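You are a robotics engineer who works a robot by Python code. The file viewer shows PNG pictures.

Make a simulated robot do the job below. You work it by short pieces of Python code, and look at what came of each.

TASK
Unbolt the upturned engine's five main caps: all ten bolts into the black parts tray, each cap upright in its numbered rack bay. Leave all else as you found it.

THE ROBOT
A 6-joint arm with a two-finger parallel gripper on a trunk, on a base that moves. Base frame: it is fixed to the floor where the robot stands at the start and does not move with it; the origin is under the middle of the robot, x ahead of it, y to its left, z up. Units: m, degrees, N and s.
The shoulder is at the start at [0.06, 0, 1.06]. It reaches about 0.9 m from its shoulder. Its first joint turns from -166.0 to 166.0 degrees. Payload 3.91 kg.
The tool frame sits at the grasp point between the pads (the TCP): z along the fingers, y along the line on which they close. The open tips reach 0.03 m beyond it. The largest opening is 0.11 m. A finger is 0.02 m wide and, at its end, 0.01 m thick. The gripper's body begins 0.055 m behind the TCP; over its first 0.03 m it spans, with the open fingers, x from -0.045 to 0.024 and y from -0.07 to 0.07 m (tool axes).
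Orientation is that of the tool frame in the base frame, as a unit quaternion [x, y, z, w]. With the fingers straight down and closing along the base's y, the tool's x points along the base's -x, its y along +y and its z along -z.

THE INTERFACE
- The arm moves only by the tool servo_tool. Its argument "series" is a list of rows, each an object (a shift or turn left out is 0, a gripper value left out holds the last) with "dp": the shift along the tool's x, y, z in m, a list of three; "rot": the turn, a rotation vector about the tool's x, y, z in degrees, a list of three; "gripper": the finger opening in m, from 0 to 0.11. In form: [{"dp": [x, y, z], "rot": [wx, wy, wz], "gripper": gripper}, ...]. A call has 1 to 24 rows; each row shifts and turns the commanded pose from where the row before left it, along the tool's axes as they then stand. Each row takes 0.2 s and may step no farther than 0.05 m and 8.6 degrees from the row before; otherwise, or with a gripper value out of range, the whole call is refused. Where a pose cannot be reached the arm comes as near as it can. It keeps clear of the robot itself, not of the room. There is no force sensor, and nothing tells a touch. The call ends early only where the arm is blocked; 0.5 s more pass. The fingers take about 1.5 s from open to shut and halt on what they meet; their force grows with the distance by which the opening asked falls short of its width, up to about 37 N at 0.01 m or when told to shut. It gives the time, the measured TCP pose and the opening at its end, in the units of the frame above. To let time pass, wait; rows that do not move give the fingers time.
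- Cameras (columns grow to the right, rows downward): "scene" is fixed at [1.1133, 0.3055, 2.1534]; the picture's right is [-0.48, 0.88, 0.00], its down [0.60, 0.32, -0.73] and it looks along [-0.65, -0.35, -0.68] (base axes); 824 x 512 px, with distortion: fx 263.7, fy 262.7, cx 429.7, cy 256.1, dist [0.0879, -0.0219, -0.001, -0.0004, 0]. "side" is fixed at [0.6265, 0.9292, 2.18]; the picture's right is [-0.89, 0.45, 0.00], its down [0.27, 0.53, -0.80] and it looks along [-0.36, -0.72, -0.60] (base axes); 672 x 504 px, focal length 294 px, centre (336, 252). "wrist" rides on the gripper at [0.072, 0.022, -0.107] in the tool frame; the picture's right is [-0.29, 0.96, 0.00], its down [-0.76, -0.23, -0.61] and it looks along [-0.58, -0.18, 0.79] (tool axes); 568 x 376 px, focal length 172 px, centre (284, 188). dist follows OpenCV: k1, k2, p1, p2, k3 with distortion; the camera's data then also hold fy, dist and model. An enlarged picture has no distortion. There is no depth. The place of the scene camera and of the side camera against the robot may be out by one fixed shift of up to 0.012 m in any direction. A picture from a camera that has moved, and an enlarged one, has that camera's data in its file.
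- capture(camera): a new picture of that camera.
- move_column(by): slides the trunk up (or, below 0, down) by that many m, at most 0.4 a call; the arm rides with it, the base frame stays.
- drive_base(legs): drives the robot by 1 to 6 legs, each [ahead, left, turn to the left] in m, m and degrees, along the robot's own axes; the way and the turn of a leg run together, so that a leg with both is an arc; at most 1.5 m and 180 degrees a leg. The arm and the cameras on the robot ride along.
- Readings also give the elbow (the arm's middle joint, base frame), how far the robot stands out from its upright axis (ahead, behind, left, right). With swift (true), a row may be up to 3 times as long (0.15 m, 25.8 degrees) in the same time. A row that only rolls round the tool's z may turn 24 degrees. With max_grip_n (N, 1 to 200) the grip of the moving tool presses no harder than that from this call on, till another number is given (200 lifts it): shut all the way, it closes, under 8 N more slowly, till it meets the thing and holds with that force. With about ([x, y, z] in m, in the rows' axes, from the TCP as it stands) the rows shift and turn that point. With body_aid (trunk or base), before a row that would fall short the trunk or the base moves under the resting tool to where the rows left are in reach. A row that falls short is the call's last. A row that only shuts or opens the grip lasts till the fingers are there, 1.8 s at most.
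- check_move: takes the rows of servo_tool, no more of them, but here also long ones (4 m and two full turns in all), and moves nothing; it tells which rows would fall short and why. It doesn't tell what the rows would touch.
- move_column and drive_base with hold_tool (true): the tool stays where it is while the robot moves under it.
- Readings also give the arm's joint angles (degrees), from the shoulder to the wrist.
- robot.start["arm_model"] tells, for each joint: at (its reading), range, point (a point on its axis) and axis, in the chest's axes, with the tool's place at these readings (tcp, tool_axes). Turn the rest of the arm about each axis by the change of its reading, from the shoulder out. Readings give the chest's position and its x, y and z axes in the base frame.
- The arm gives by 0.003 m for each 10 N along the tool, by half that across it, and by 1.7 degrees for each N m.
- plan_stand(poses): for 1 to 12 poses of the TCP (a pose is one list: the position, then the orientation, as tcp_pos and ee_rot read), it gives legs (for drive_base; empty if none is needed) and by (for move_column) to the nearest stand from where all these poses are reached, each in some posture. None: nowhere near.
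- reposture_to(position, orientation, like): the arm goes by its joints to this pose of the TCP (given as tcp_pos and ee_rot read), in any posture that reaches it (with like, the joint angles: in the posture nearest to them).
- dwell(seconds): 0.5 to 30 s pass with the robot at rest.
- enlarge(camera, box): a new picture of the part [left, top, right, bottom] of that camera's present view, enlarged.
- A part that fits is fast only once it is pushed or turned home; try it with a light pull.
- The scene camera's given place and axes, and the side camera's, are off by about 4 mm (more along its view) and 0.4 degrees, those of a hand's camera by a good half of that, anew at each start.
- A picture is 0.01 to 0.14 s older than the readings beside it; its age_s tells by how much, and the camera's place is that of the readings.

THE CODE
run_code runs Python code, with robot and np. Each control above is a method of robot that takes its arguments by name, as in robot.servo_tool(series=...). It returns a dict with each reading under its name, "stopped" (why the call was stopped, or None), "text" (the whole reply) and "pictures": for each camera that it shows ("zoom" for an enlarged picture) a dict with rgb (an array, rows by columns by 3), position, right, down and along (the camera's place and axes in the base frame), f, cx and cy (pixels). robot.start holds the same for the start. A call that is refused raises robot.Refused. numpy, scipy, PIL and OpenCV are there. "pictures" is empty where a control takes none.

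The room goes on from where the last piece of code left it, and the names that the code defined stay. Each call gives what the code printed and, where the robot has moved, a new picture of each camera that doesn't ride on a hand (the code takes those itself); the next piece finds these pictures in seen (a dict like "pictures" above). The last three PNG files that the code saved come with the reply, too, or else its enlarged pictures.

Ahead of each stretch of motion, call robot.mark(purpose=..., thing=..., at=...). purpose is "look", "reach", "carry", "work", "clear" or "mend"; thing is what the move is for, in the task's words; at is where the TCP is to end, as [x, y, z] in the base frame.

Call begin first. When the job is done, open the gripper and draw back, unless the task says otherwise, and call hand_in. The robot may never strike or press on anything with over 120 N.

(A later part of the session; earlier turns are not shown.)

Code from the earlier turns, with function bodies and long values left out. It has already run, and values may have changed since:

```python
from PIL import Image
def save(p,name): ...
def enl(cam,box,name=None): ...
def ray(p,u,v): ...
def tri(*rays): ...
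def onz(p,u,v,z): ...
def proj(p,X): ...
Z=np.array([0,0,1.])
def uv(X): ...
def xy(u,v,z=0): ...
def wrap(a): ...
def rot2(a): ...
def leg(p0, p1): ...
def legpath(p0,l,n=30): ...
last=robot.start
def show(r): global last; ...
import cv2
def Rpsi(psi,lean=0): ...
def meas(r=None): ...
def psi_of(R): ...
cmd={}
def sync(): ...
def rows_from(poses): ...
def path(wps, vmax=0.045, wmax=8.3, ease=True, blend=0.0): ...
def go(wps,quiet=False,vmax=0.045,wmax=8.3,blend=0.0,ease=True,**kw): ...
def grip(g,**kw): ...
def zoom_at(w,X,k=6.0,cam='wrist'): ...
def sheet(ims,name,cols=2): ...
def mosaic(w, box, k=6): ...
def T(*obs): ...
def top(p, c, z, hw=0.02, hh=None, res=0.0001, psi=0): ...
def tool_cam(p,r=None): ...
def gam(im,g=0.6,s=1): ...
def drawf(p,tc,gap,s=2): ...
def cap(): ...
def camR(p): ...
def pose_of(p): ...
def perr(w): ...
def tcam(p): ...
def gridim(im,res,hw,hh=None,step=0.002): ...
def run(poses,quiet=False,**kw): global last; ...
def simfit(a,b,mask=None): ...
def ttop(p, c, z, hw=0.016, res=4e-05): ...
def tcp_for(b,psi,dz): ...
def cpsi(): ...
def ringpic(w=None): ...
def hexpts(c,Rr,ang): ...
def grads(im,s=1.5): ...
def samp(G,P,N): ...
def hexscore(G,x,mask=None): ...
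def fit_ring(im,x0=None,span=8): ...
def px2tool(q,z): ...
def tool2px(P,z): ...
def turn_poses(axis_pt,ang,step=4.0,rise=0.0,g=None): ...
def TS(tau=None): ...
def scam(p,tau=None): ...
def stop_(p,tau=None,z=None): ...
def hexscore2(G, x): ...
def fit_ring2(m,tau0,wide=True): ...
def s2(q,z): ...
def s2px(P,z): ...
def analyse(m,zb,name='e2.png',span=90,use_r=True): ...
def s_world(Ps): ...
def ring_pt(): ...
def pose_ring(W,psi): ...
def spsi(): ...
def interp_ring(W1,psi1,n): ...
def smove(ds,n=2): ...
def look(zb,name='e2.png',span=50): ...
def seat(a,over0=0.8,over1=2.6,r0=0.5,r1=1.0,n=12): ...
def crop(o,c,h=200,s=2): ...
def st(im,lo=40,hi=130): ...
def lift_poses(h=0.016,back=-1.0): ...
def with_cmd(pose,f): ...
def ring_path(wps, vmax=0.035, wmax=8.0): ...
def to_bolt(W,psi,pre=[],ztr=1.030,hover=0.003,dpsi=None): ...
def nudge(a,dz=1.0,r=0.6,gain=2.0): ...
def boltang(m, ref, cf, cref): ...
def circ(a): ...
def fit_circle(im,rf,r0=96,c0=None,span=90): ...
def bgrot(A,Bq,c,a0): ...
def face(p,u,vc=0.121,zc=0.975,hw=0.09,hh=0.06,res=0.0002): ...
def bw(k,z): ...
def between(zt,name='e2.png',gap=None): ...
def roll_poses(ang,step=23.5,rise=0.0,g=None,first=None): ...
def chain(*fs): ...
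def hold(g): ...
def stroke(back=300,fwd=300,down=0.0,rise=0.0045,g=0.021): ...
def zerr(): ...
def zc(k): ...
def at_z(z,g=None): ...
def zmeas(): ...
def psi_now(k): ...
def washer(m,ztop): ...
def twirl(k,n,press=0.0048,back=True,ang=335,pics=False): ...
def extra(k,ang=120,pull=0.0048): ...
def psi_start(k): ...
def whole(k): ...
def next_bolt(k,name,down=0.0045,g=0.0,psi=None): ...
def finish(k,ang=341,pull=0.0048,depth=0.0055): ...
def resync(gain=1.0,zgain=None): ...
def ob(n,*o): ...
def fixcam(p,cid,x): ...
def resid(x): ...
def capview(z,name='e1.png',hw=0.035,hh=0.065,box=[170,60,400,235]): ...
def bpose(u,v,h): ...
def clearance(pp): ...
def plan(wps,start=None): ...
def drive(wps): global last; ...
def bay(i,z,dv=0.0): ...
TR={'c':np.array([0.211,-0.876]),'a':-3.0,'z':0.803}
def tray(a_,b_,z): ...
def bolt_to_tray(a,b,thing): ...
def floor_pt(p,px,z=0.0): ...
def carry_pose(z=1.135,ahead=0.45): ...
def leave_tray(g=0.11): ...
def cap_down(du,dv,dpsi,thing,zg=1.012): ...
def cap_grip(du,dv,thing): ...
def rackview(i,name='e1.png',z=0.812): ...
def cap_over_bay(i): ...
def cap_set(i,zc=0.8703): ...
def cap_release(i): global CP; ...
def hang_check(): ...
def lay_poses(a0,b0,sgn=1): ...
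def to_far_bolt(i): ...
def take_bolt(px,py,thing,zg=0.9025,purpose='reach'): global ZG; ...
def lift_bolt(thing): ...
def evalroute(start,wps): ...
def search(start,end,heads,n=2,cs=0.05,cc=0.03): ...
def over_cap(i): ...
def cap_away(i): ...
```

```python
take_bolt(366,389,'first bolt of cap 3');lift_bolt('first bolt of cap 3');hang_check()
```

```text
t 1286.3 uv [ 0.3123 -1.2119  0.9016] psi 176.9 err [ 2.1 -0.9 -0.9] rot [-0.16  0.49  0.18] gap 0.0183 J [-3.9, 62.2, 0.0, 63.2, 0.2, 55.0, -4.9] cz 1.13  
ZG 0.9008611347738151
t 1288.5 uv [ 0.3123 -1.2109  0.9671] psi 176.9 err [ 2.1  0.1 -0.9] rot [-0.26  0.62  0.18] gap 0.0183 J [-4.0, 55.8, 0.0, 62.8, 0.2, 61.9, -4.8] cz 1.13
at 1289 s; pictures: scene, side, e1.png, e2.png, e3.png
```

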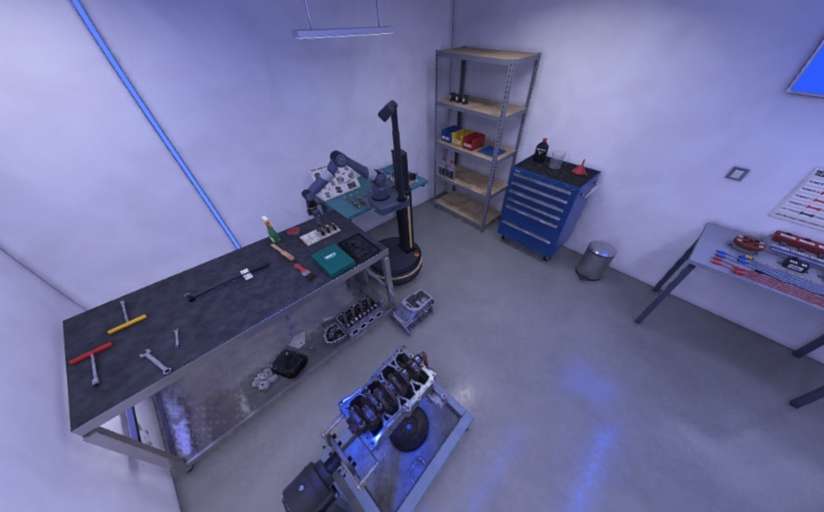

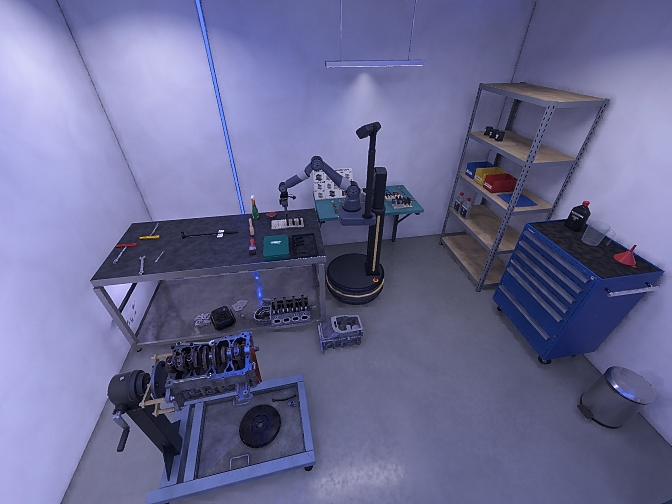

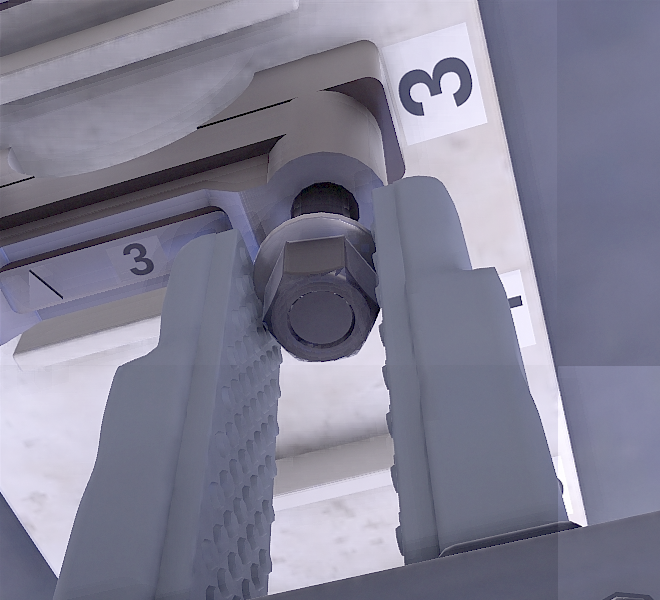

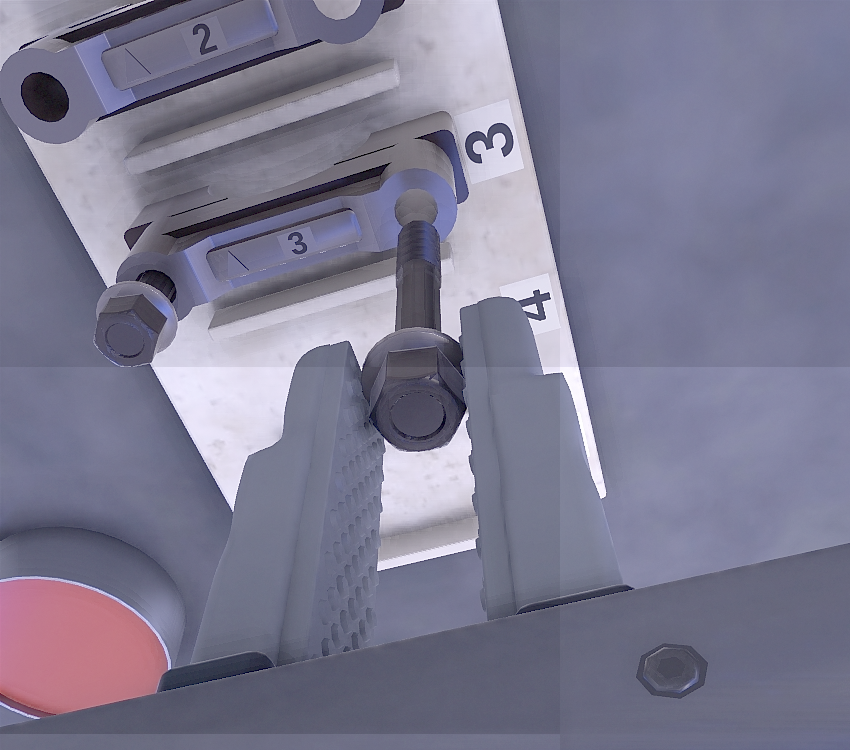

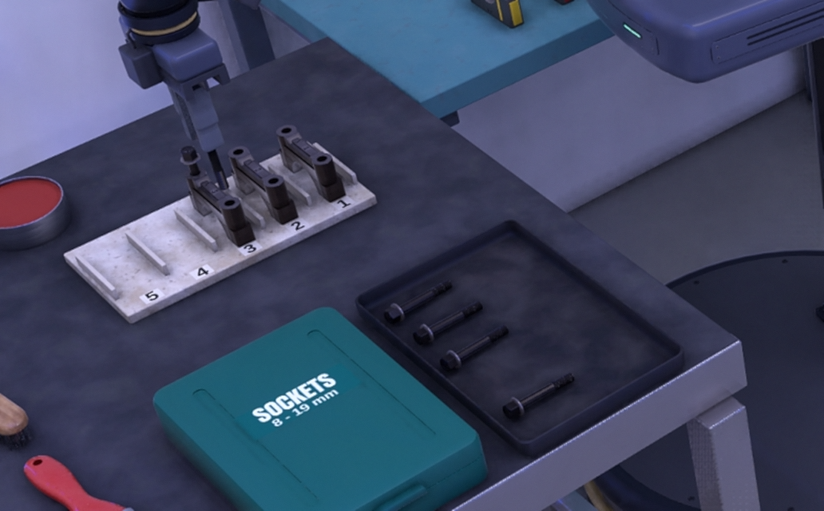

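```python
_lay=lay_poses
def lay_poses(a0,b0,sgn=1):
    ps=_lay(a0,b0,sgn)
    for p,R,g in ps: p[2]=max(p[2],0.8352)
    return ps
bolt_to_tray(-0.003,0.04,'first bolt of cap 3')
```

```text
t 1291.6 uv [ 0.2125 -0.8345  0.9094] psi 176.9 err [2.4 1.4 1.4] rot [-0.16  0.49  0.08] gap 0.0183 J [-44.8, 59.5, 0.0, 67.3, 0.5, 53.4, 35.8] cz 1.1298  
[2.1 1.4 1.4]
t 1293.8 uv [ 0.2797 -0.8404  0.8374] psi 176.9 err [-0.7 -0.8  2.2] rot [-0.14  0.6   0.08] gap 0.0184 J [-40.8, 74.4, 0.0, 49.8, 0.5, 56.0, 31.8] cz 1.1299
at 1294 s; pictures: scene, side, e2.png
```

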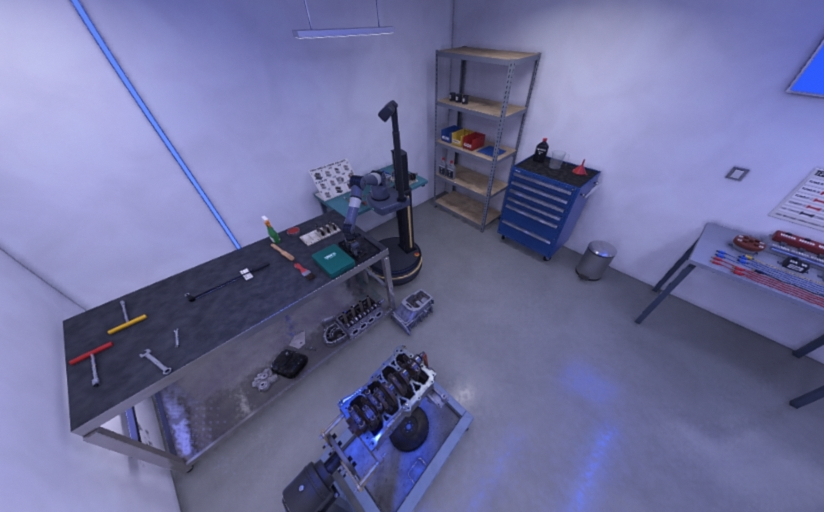

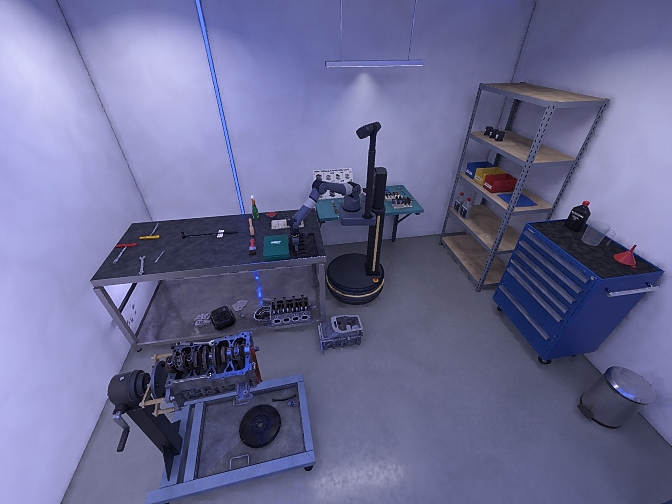

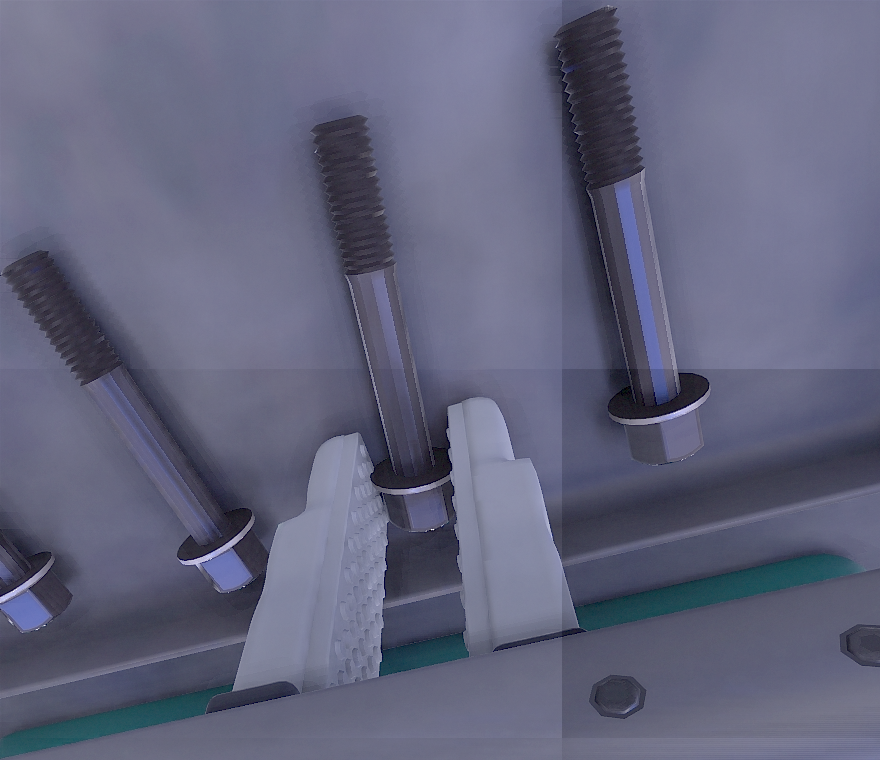

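```python
to_far_bolt(3)
w=cap();m=mosaic(w,[330,0,568,200],3);Image.fromarray(gam(m['rgb'],0.5)).save('e2.png')
```

```text
t 1297.5 uv [ 0.3091 -1.2877  0.9322] psi 176.9 err [ 1.  -3.9  0.2] rot [-0.26  0.62  0.18] gap 0.0345 J [3.6, 60.7, 0.0, 59.9, 0.2, 59.8, -12.4] cz 1.129
at 1297 s; pictures: scene, side, e1.png, e3.png, e2.png
```

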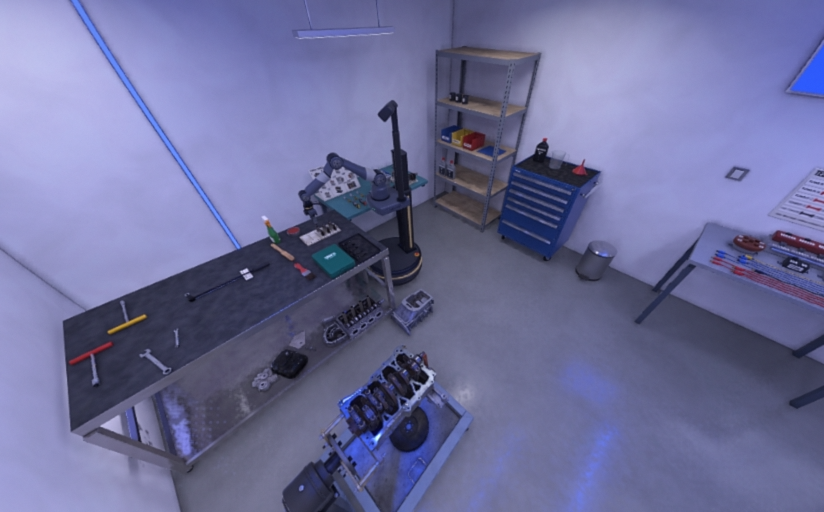

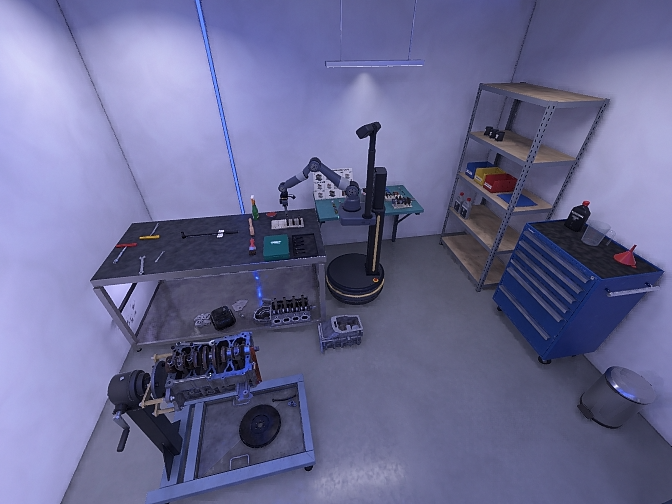

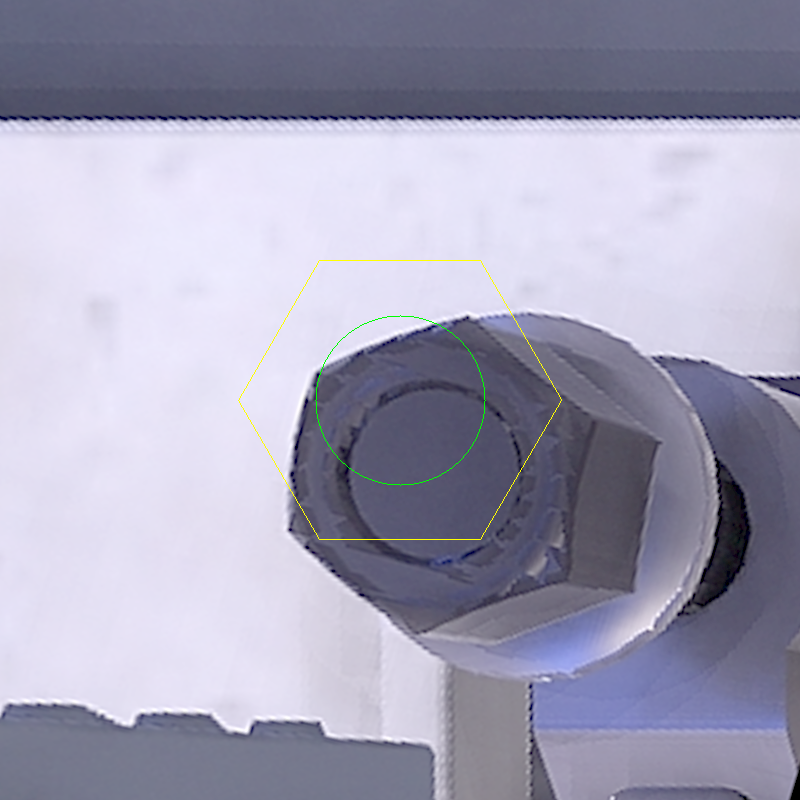

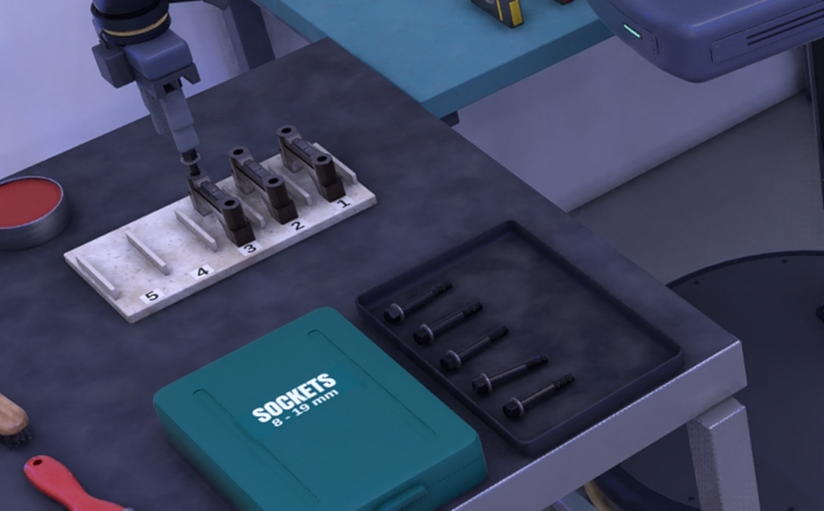

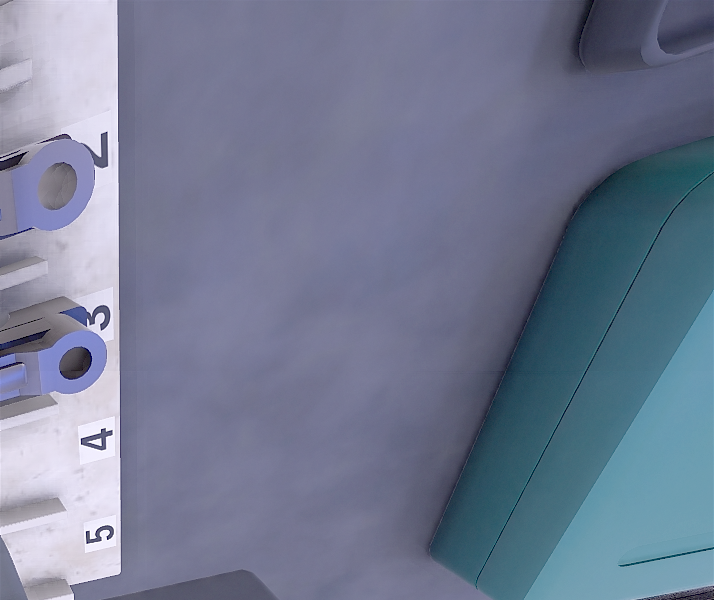

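```python
take_bolt(434,474,'second bolt of cap 3',zg=0.903);lift_bolt('second bolt of cap 3');hang_check()
```

```text
t 1299.8 uv [ 0.3052 -1.2842  0.9022] psi 177.0 err [-1.4 -0.4 -0.8] rot [-0.53  0.31  0.05] gap 0.0178 J [3.4, 63.3, 0.0, 60.7, 0.6, 56.4, -12.4] cz 1.129  
ZG 0.9016977585470864
t 1302.3 uv [ 0.3044 -1.2835  0.9651] psi 177.0 err [-2.2  0.4 -2.9] rot [-0.42  0.29  0.05] gap 0.0178 J [3.4, 56.8, 0.0, 60.9, 0.5, 62.7, -12.3] cz 1.129
at 1302 s; pictures: scene, side, e1.png, e2.png, e3.png
```

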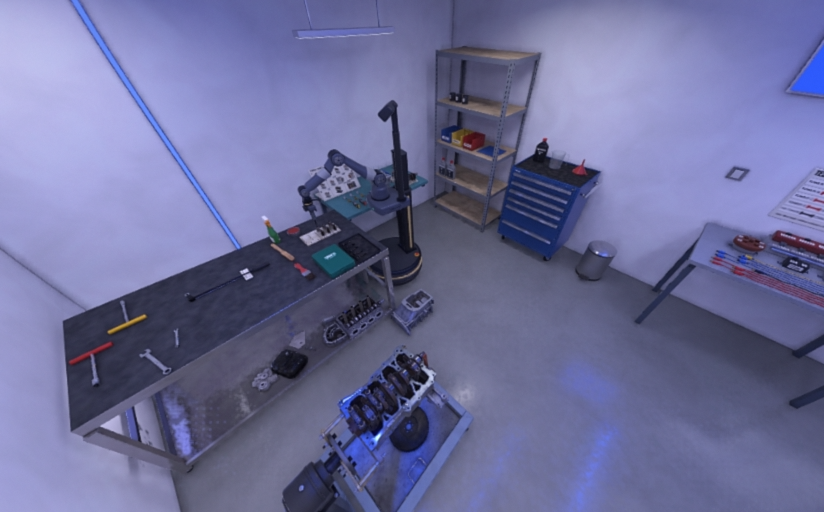

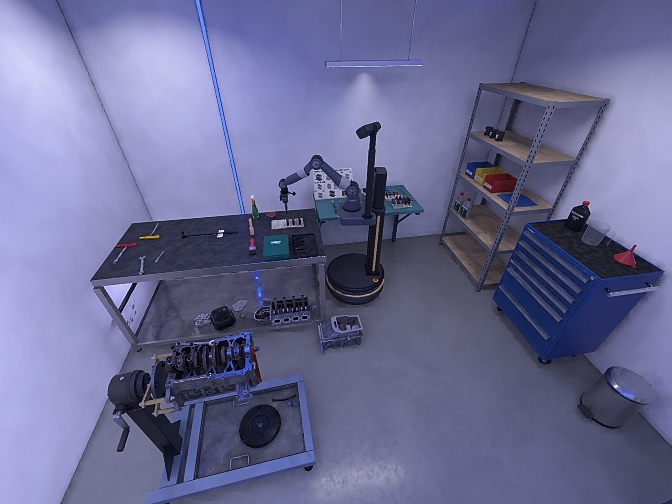

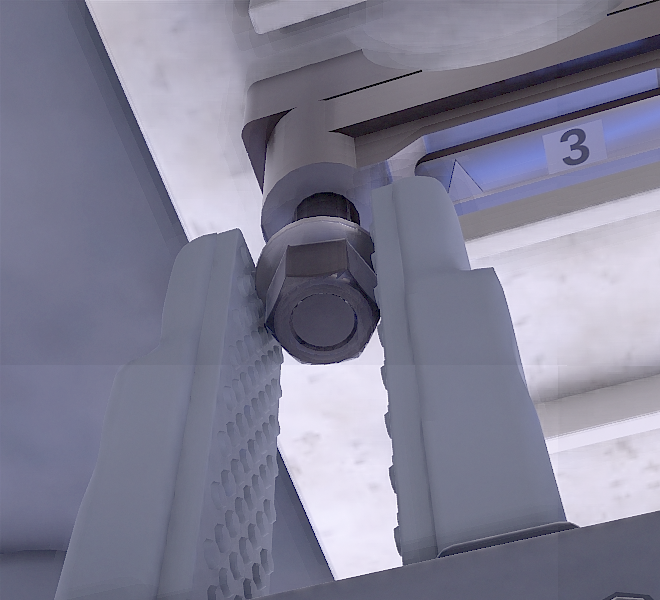

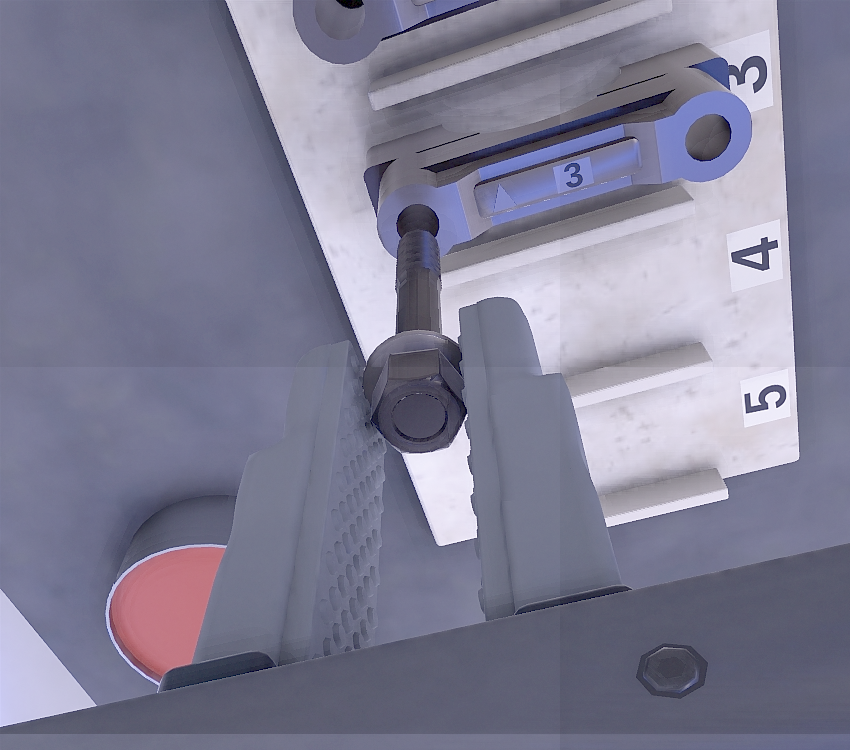

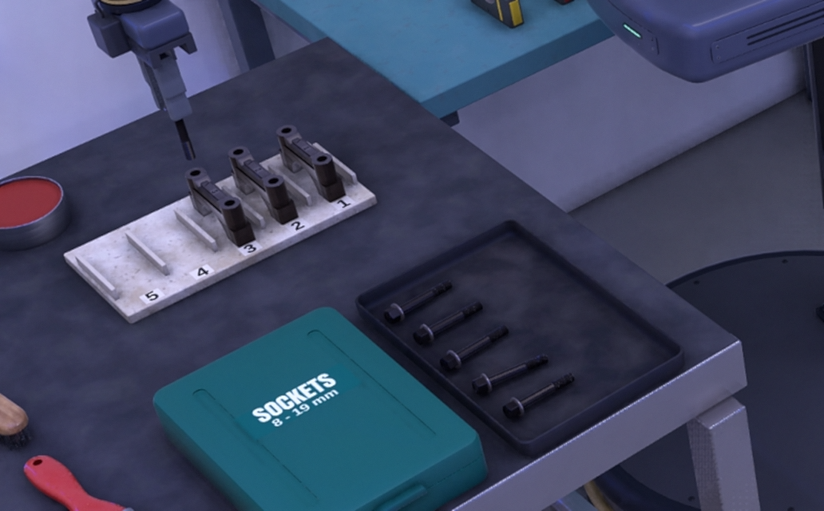

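```python
def trayview(name='e1.png',z=0.807):
    w=cap();m=mosaic(w,[60,0,568,260],2.5) if False else mosaic(w,[100,0,520,250],3)
    im=gam(top(m,TR['c'],z,0.11,0.16,0.0003,psi=TR['a']),0.5).copy();h,wd=im.shape[:2]
    for a in np.arange(-0.1,0.11,0.02): x=int(wd/2+a/0.0003);cv2.line(im,(x,0),(x,h),(0,255,0) if abs(a)<1e-6 else (0,120,0),1)
    for b in np.arange(-0.15,0.16,0.05): y=int(h/2-b/0.0003);cv2.line(im,(0,y),(wd,y),(255,255,0) if abs(b)<1e-6 else (120,120,0),1)
    Image.fromarray(im).save(name)
def to_tray(a,b,thing):
    robot.mark(purpose='carry',thing=thing+' into the black parts tray',at=tray(a+0.07,b,0.837).round(4).tolist())
    p0=cmd['p'].copy();t=tray(a,b,0.978);p1=p0+0.15*(t-p0);p1[2]=0.982
    go([(p1,None,None),(t,Rpsi(177.0),None),(tray(a,b,0.912),None,None)],blend=0.7,vmax=0.04)
    assert 0.012<last['finger_gap']<0.021
def lay(a,b):
    print(resync(0.8));run(lay_poses(a,b))
    w=cap();m=mosaic(w,[180,50,400,240],4);Image.fromarray(gam(m['rgb'],0.5)).save('e2.png')
to_tray(-0.079,0.115,'second bolt of cap 3');trayview()
p=enl('scene',[335,225,380,268])
im=gam(top(p,TR['c'],0.807,0.11,0.16,0.0003,psi=TR['a']),0.5).copy();h,wd=im.shape[:2]
for a in np.arange(-0.1,0.11,0.02): x=int(wd/2+a/0.0003);cv2.line(im,(x,0),(x,h),(0,255,0) if abs(a)<1e-6 else (0,120,0),1)
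Image.fromarray(im).save('e2.png')
```

```text
t 1306.6 uv [ 0.1384 -0.757   0.9121] psi 177.2 err [0.3 0.  0.1] rot [-0.19  0.26 -0.16] gap 0.0178 J [-56.0, 58.0, 0.0, 69.9, 0.6, 52.0, 46.8] cz 1.1295
at 1307 s; pictures: scene, side, e1.png, e2.png
```

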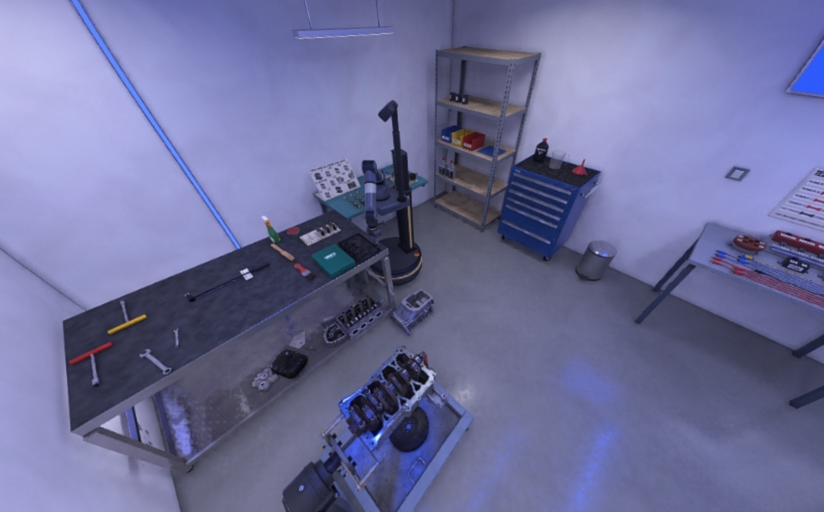

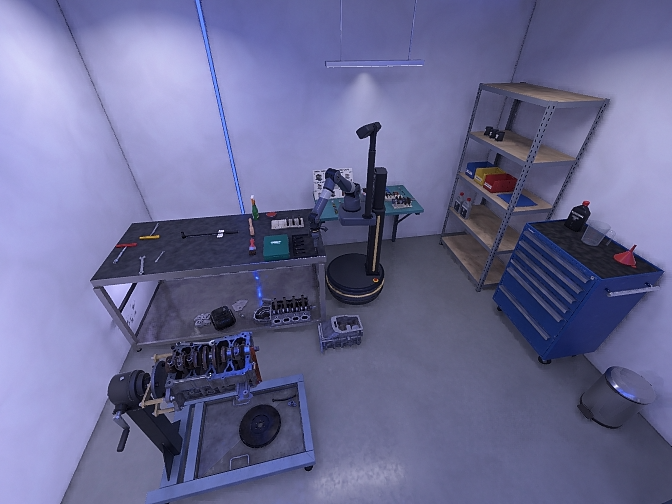

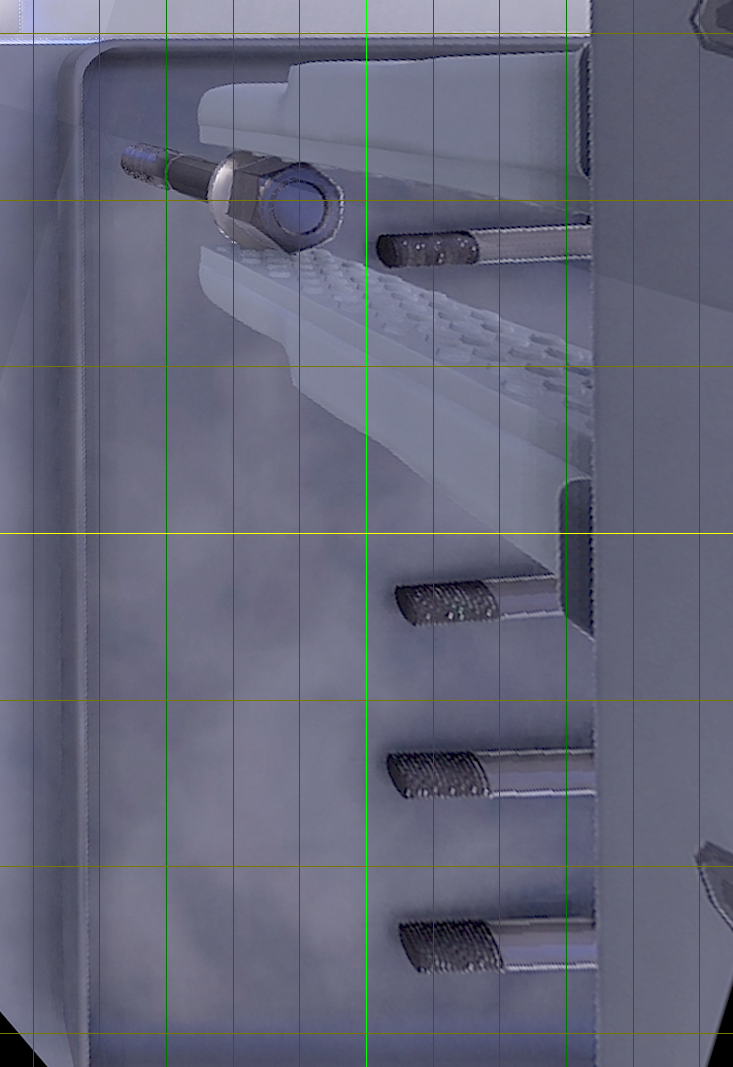

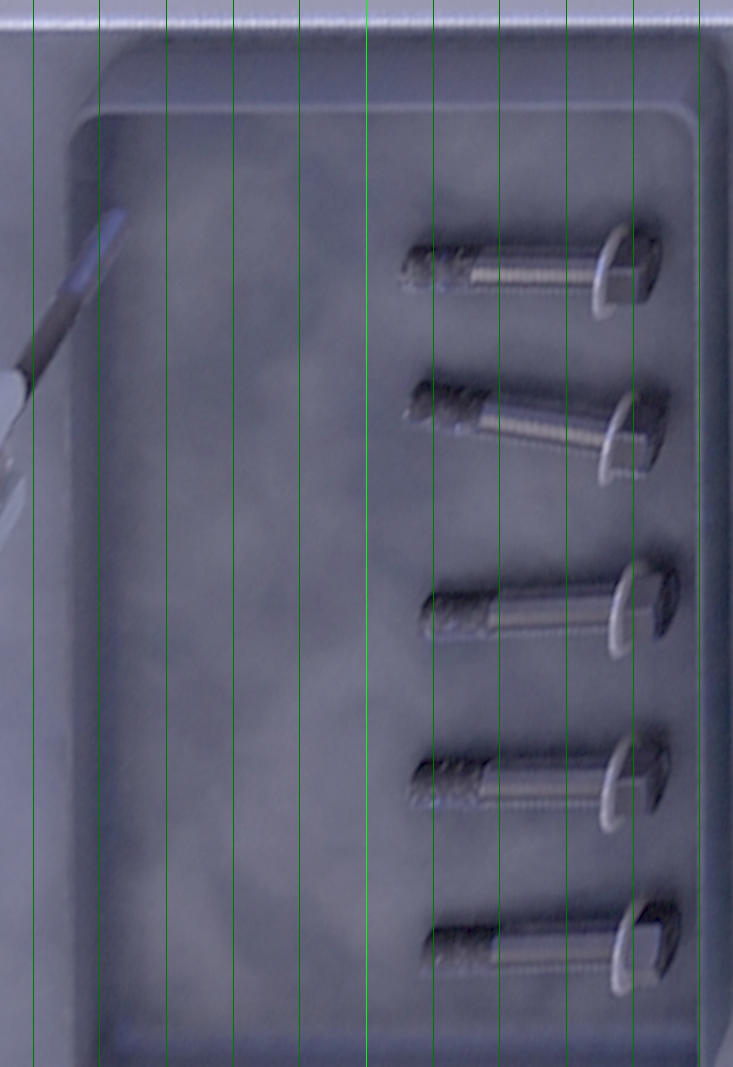

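```python
lay(-0.077,0.110)
```

```text
[ 1.  -0.4 -0.1]
t 1308.9 uv [ 0.2062 -0.7649  0.836 ] psi 177.0 err [-3.9  1.   0.8] rot [-0.31  0.28 -0.05] gap 0.0178 J [-50.8, 72.2, 0.0, 55.2, 0.7, 52.7, 41.6] cz 1.1296
at 1309 s; pictures: scene, side, e2.png
```

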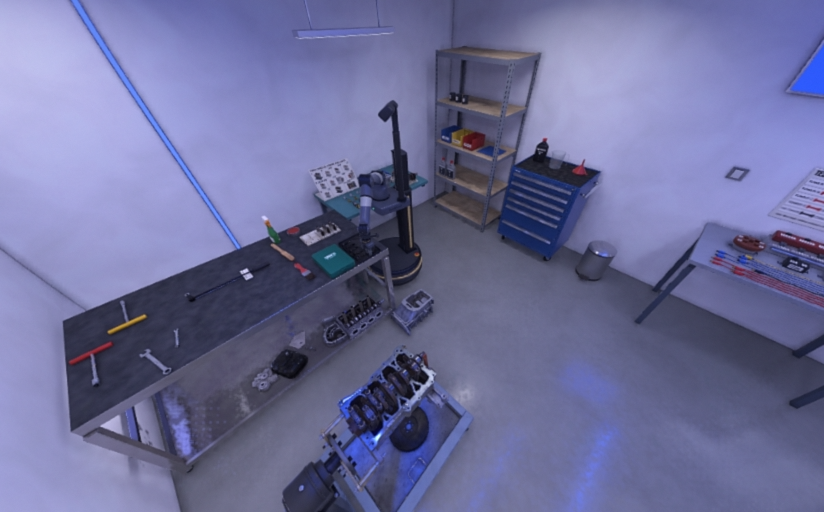

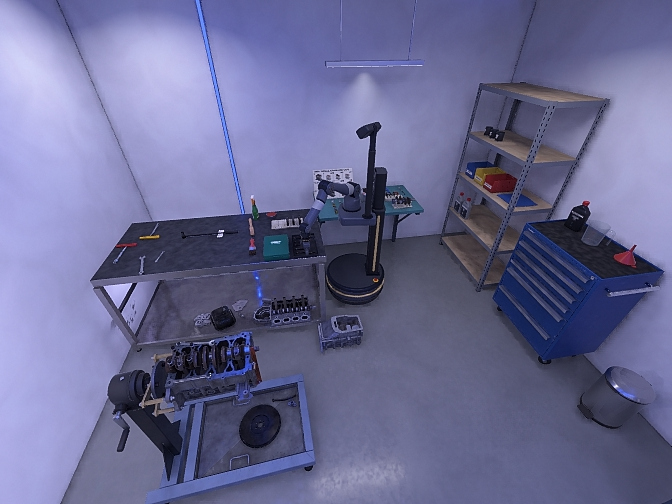

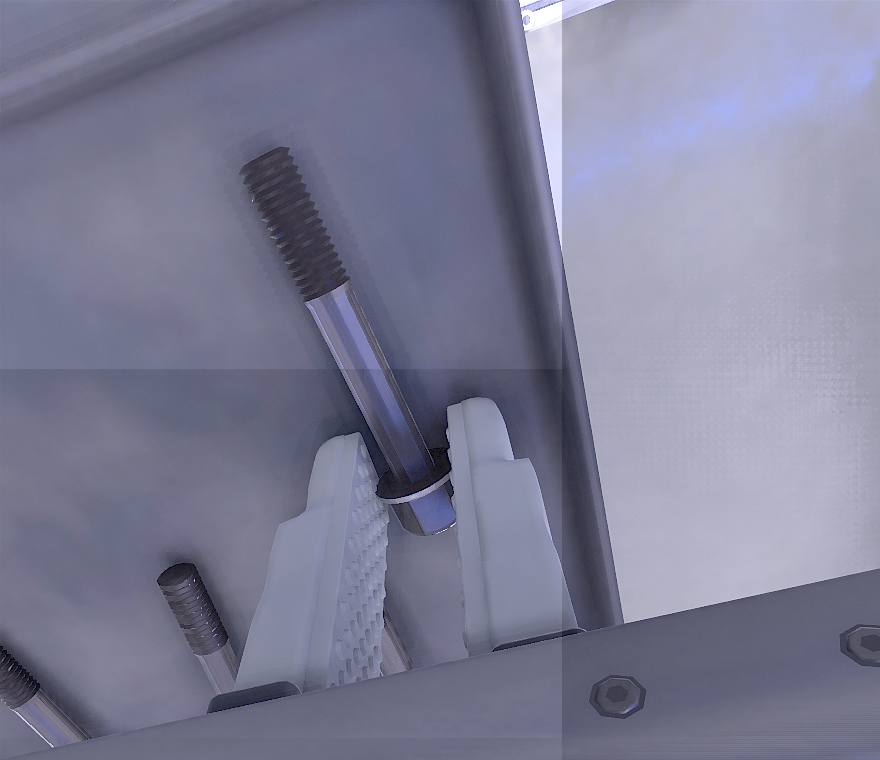

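```python
leave_tray()
enl('scene',[305,205,385,270],'e3.png')
robot.mark(purpose='reach',thing='main cap 4',at=xy(0.81,0.33,1.12).round(4).tolist())
drive([(-0.63,-0.49,-40),(0.15,0.75,-62)])
drive([(0.64,0.745,-68)])
over_cap(4)
```

```text
t 1313.4 uv [ 0.131  -1.2161  1.1189] psi 168.5 err [-2.4 -0.9 -1.1] rot [ 0.19  0.31 -0.03] gap 0.1102 J [0.3, 18.8, 0.0, 94.1, -0.1, 67.3, -0.4] cz 1.1298  
[[-0.572, 0.437, -28.5], [-0.476, 1.395, -22.0]] {'stand': np.float64(0.107), 'casting': np.float64(0.042), 'bench': np.float64(0.063)}
t 1324.3 base uv [0.2018 0.7199] head -64.6 tcp [0.3935 0.3163 1.1198] gap 0.1102  
[[0.153, 0.411, -3.4]] {'stand': np.float64(0.053), 'casting': np.float64(0.85), 'bench': np.float64(1.16)}
t 1326.8 base uv [0.6381 0.7409] head -68.1 tcp [0.8037 0.3272 1.12  ] gap 0.1102  
t 1330.1 uv [0.8547 0.1235 1.0755] psi -180.0 err [-2.  -0.4  0.5] rot [-0.34  0.04 -0.05] gap 0.1102 J [2.8, 52.8, 0.0, 48.1, 0.0, 79.5, -70.9] cz 1.1287  
1.0750583880572566
at 1330 s; pictures: scene, side, e3.png, e1.png, e2.png
```

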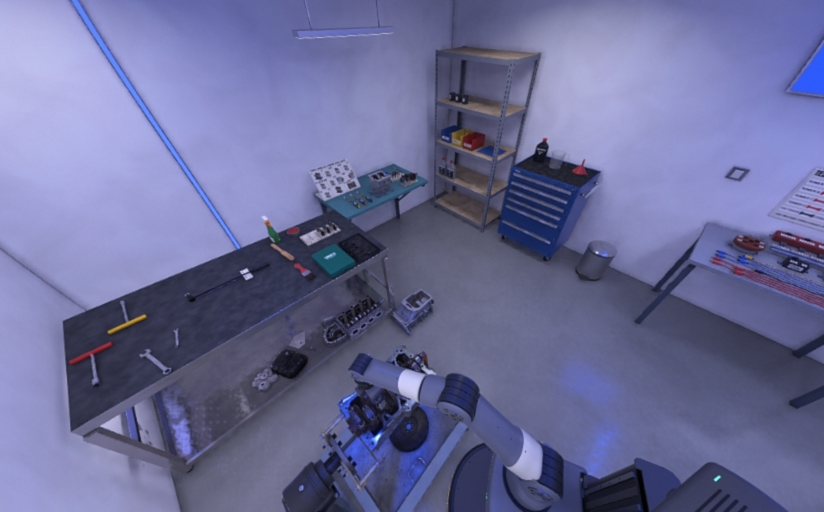

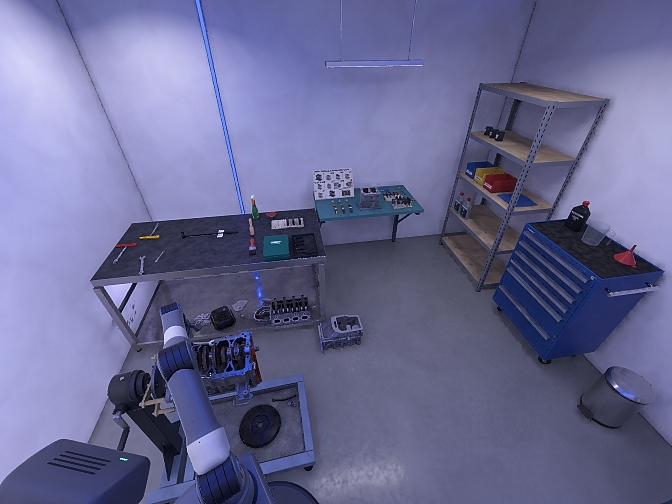

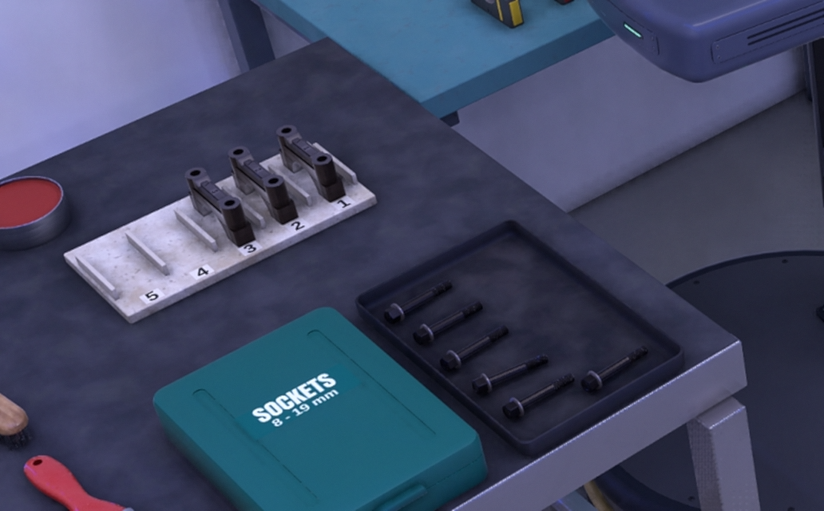

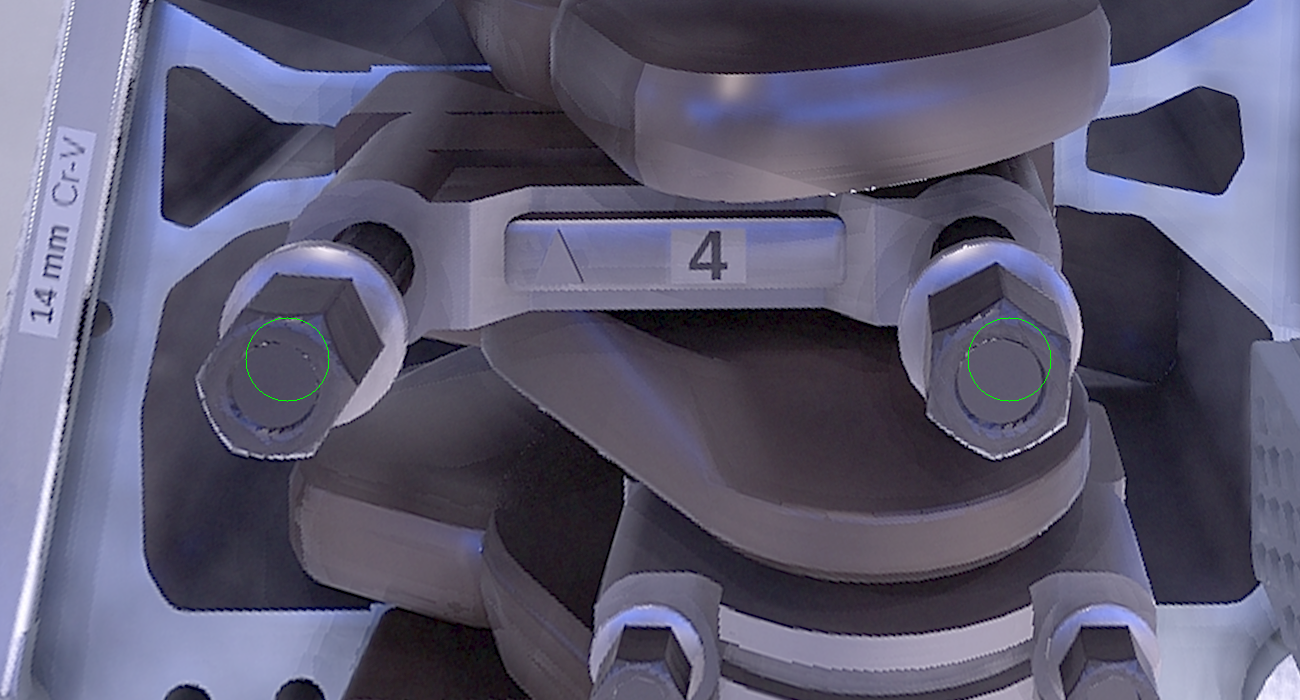

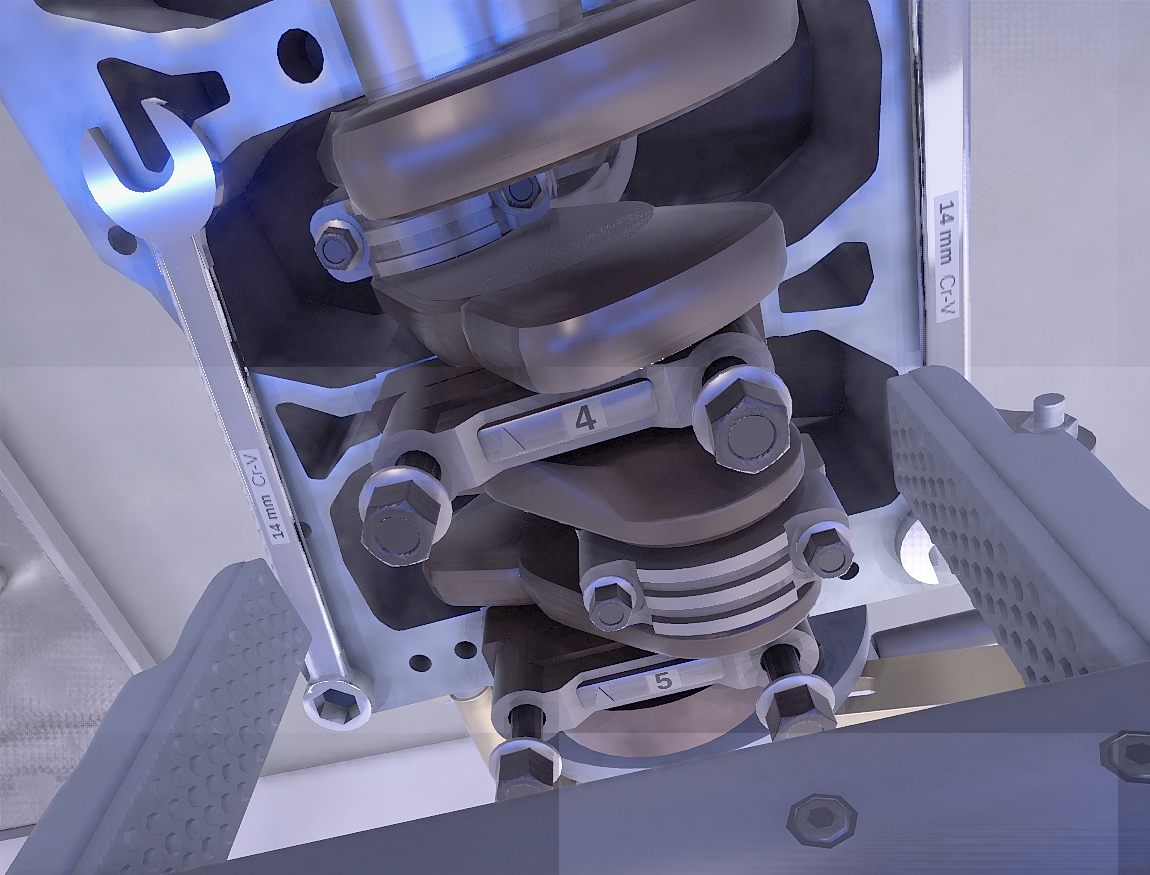

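```python
m,im=cap_down(2.0,-1.2,0.1,'main cap 4',zg=1.0125)
capview(zmeas()-1.001,'e3.png');
```

```text
t 1331.5 uv [0.8565 0.1243 1.0111] psi -180.0 err [ 0.3  2.2 -1.4] rot [-0.34  0.04  0.05] gap 0.1102 J [2.6, 56.8, 0.0, 52.0, 0.0, 71.6, -70.7] cz 1.1287  
1.011295965080157
at 1331 s; pictures: scene, side, e1.png, e3.png
```

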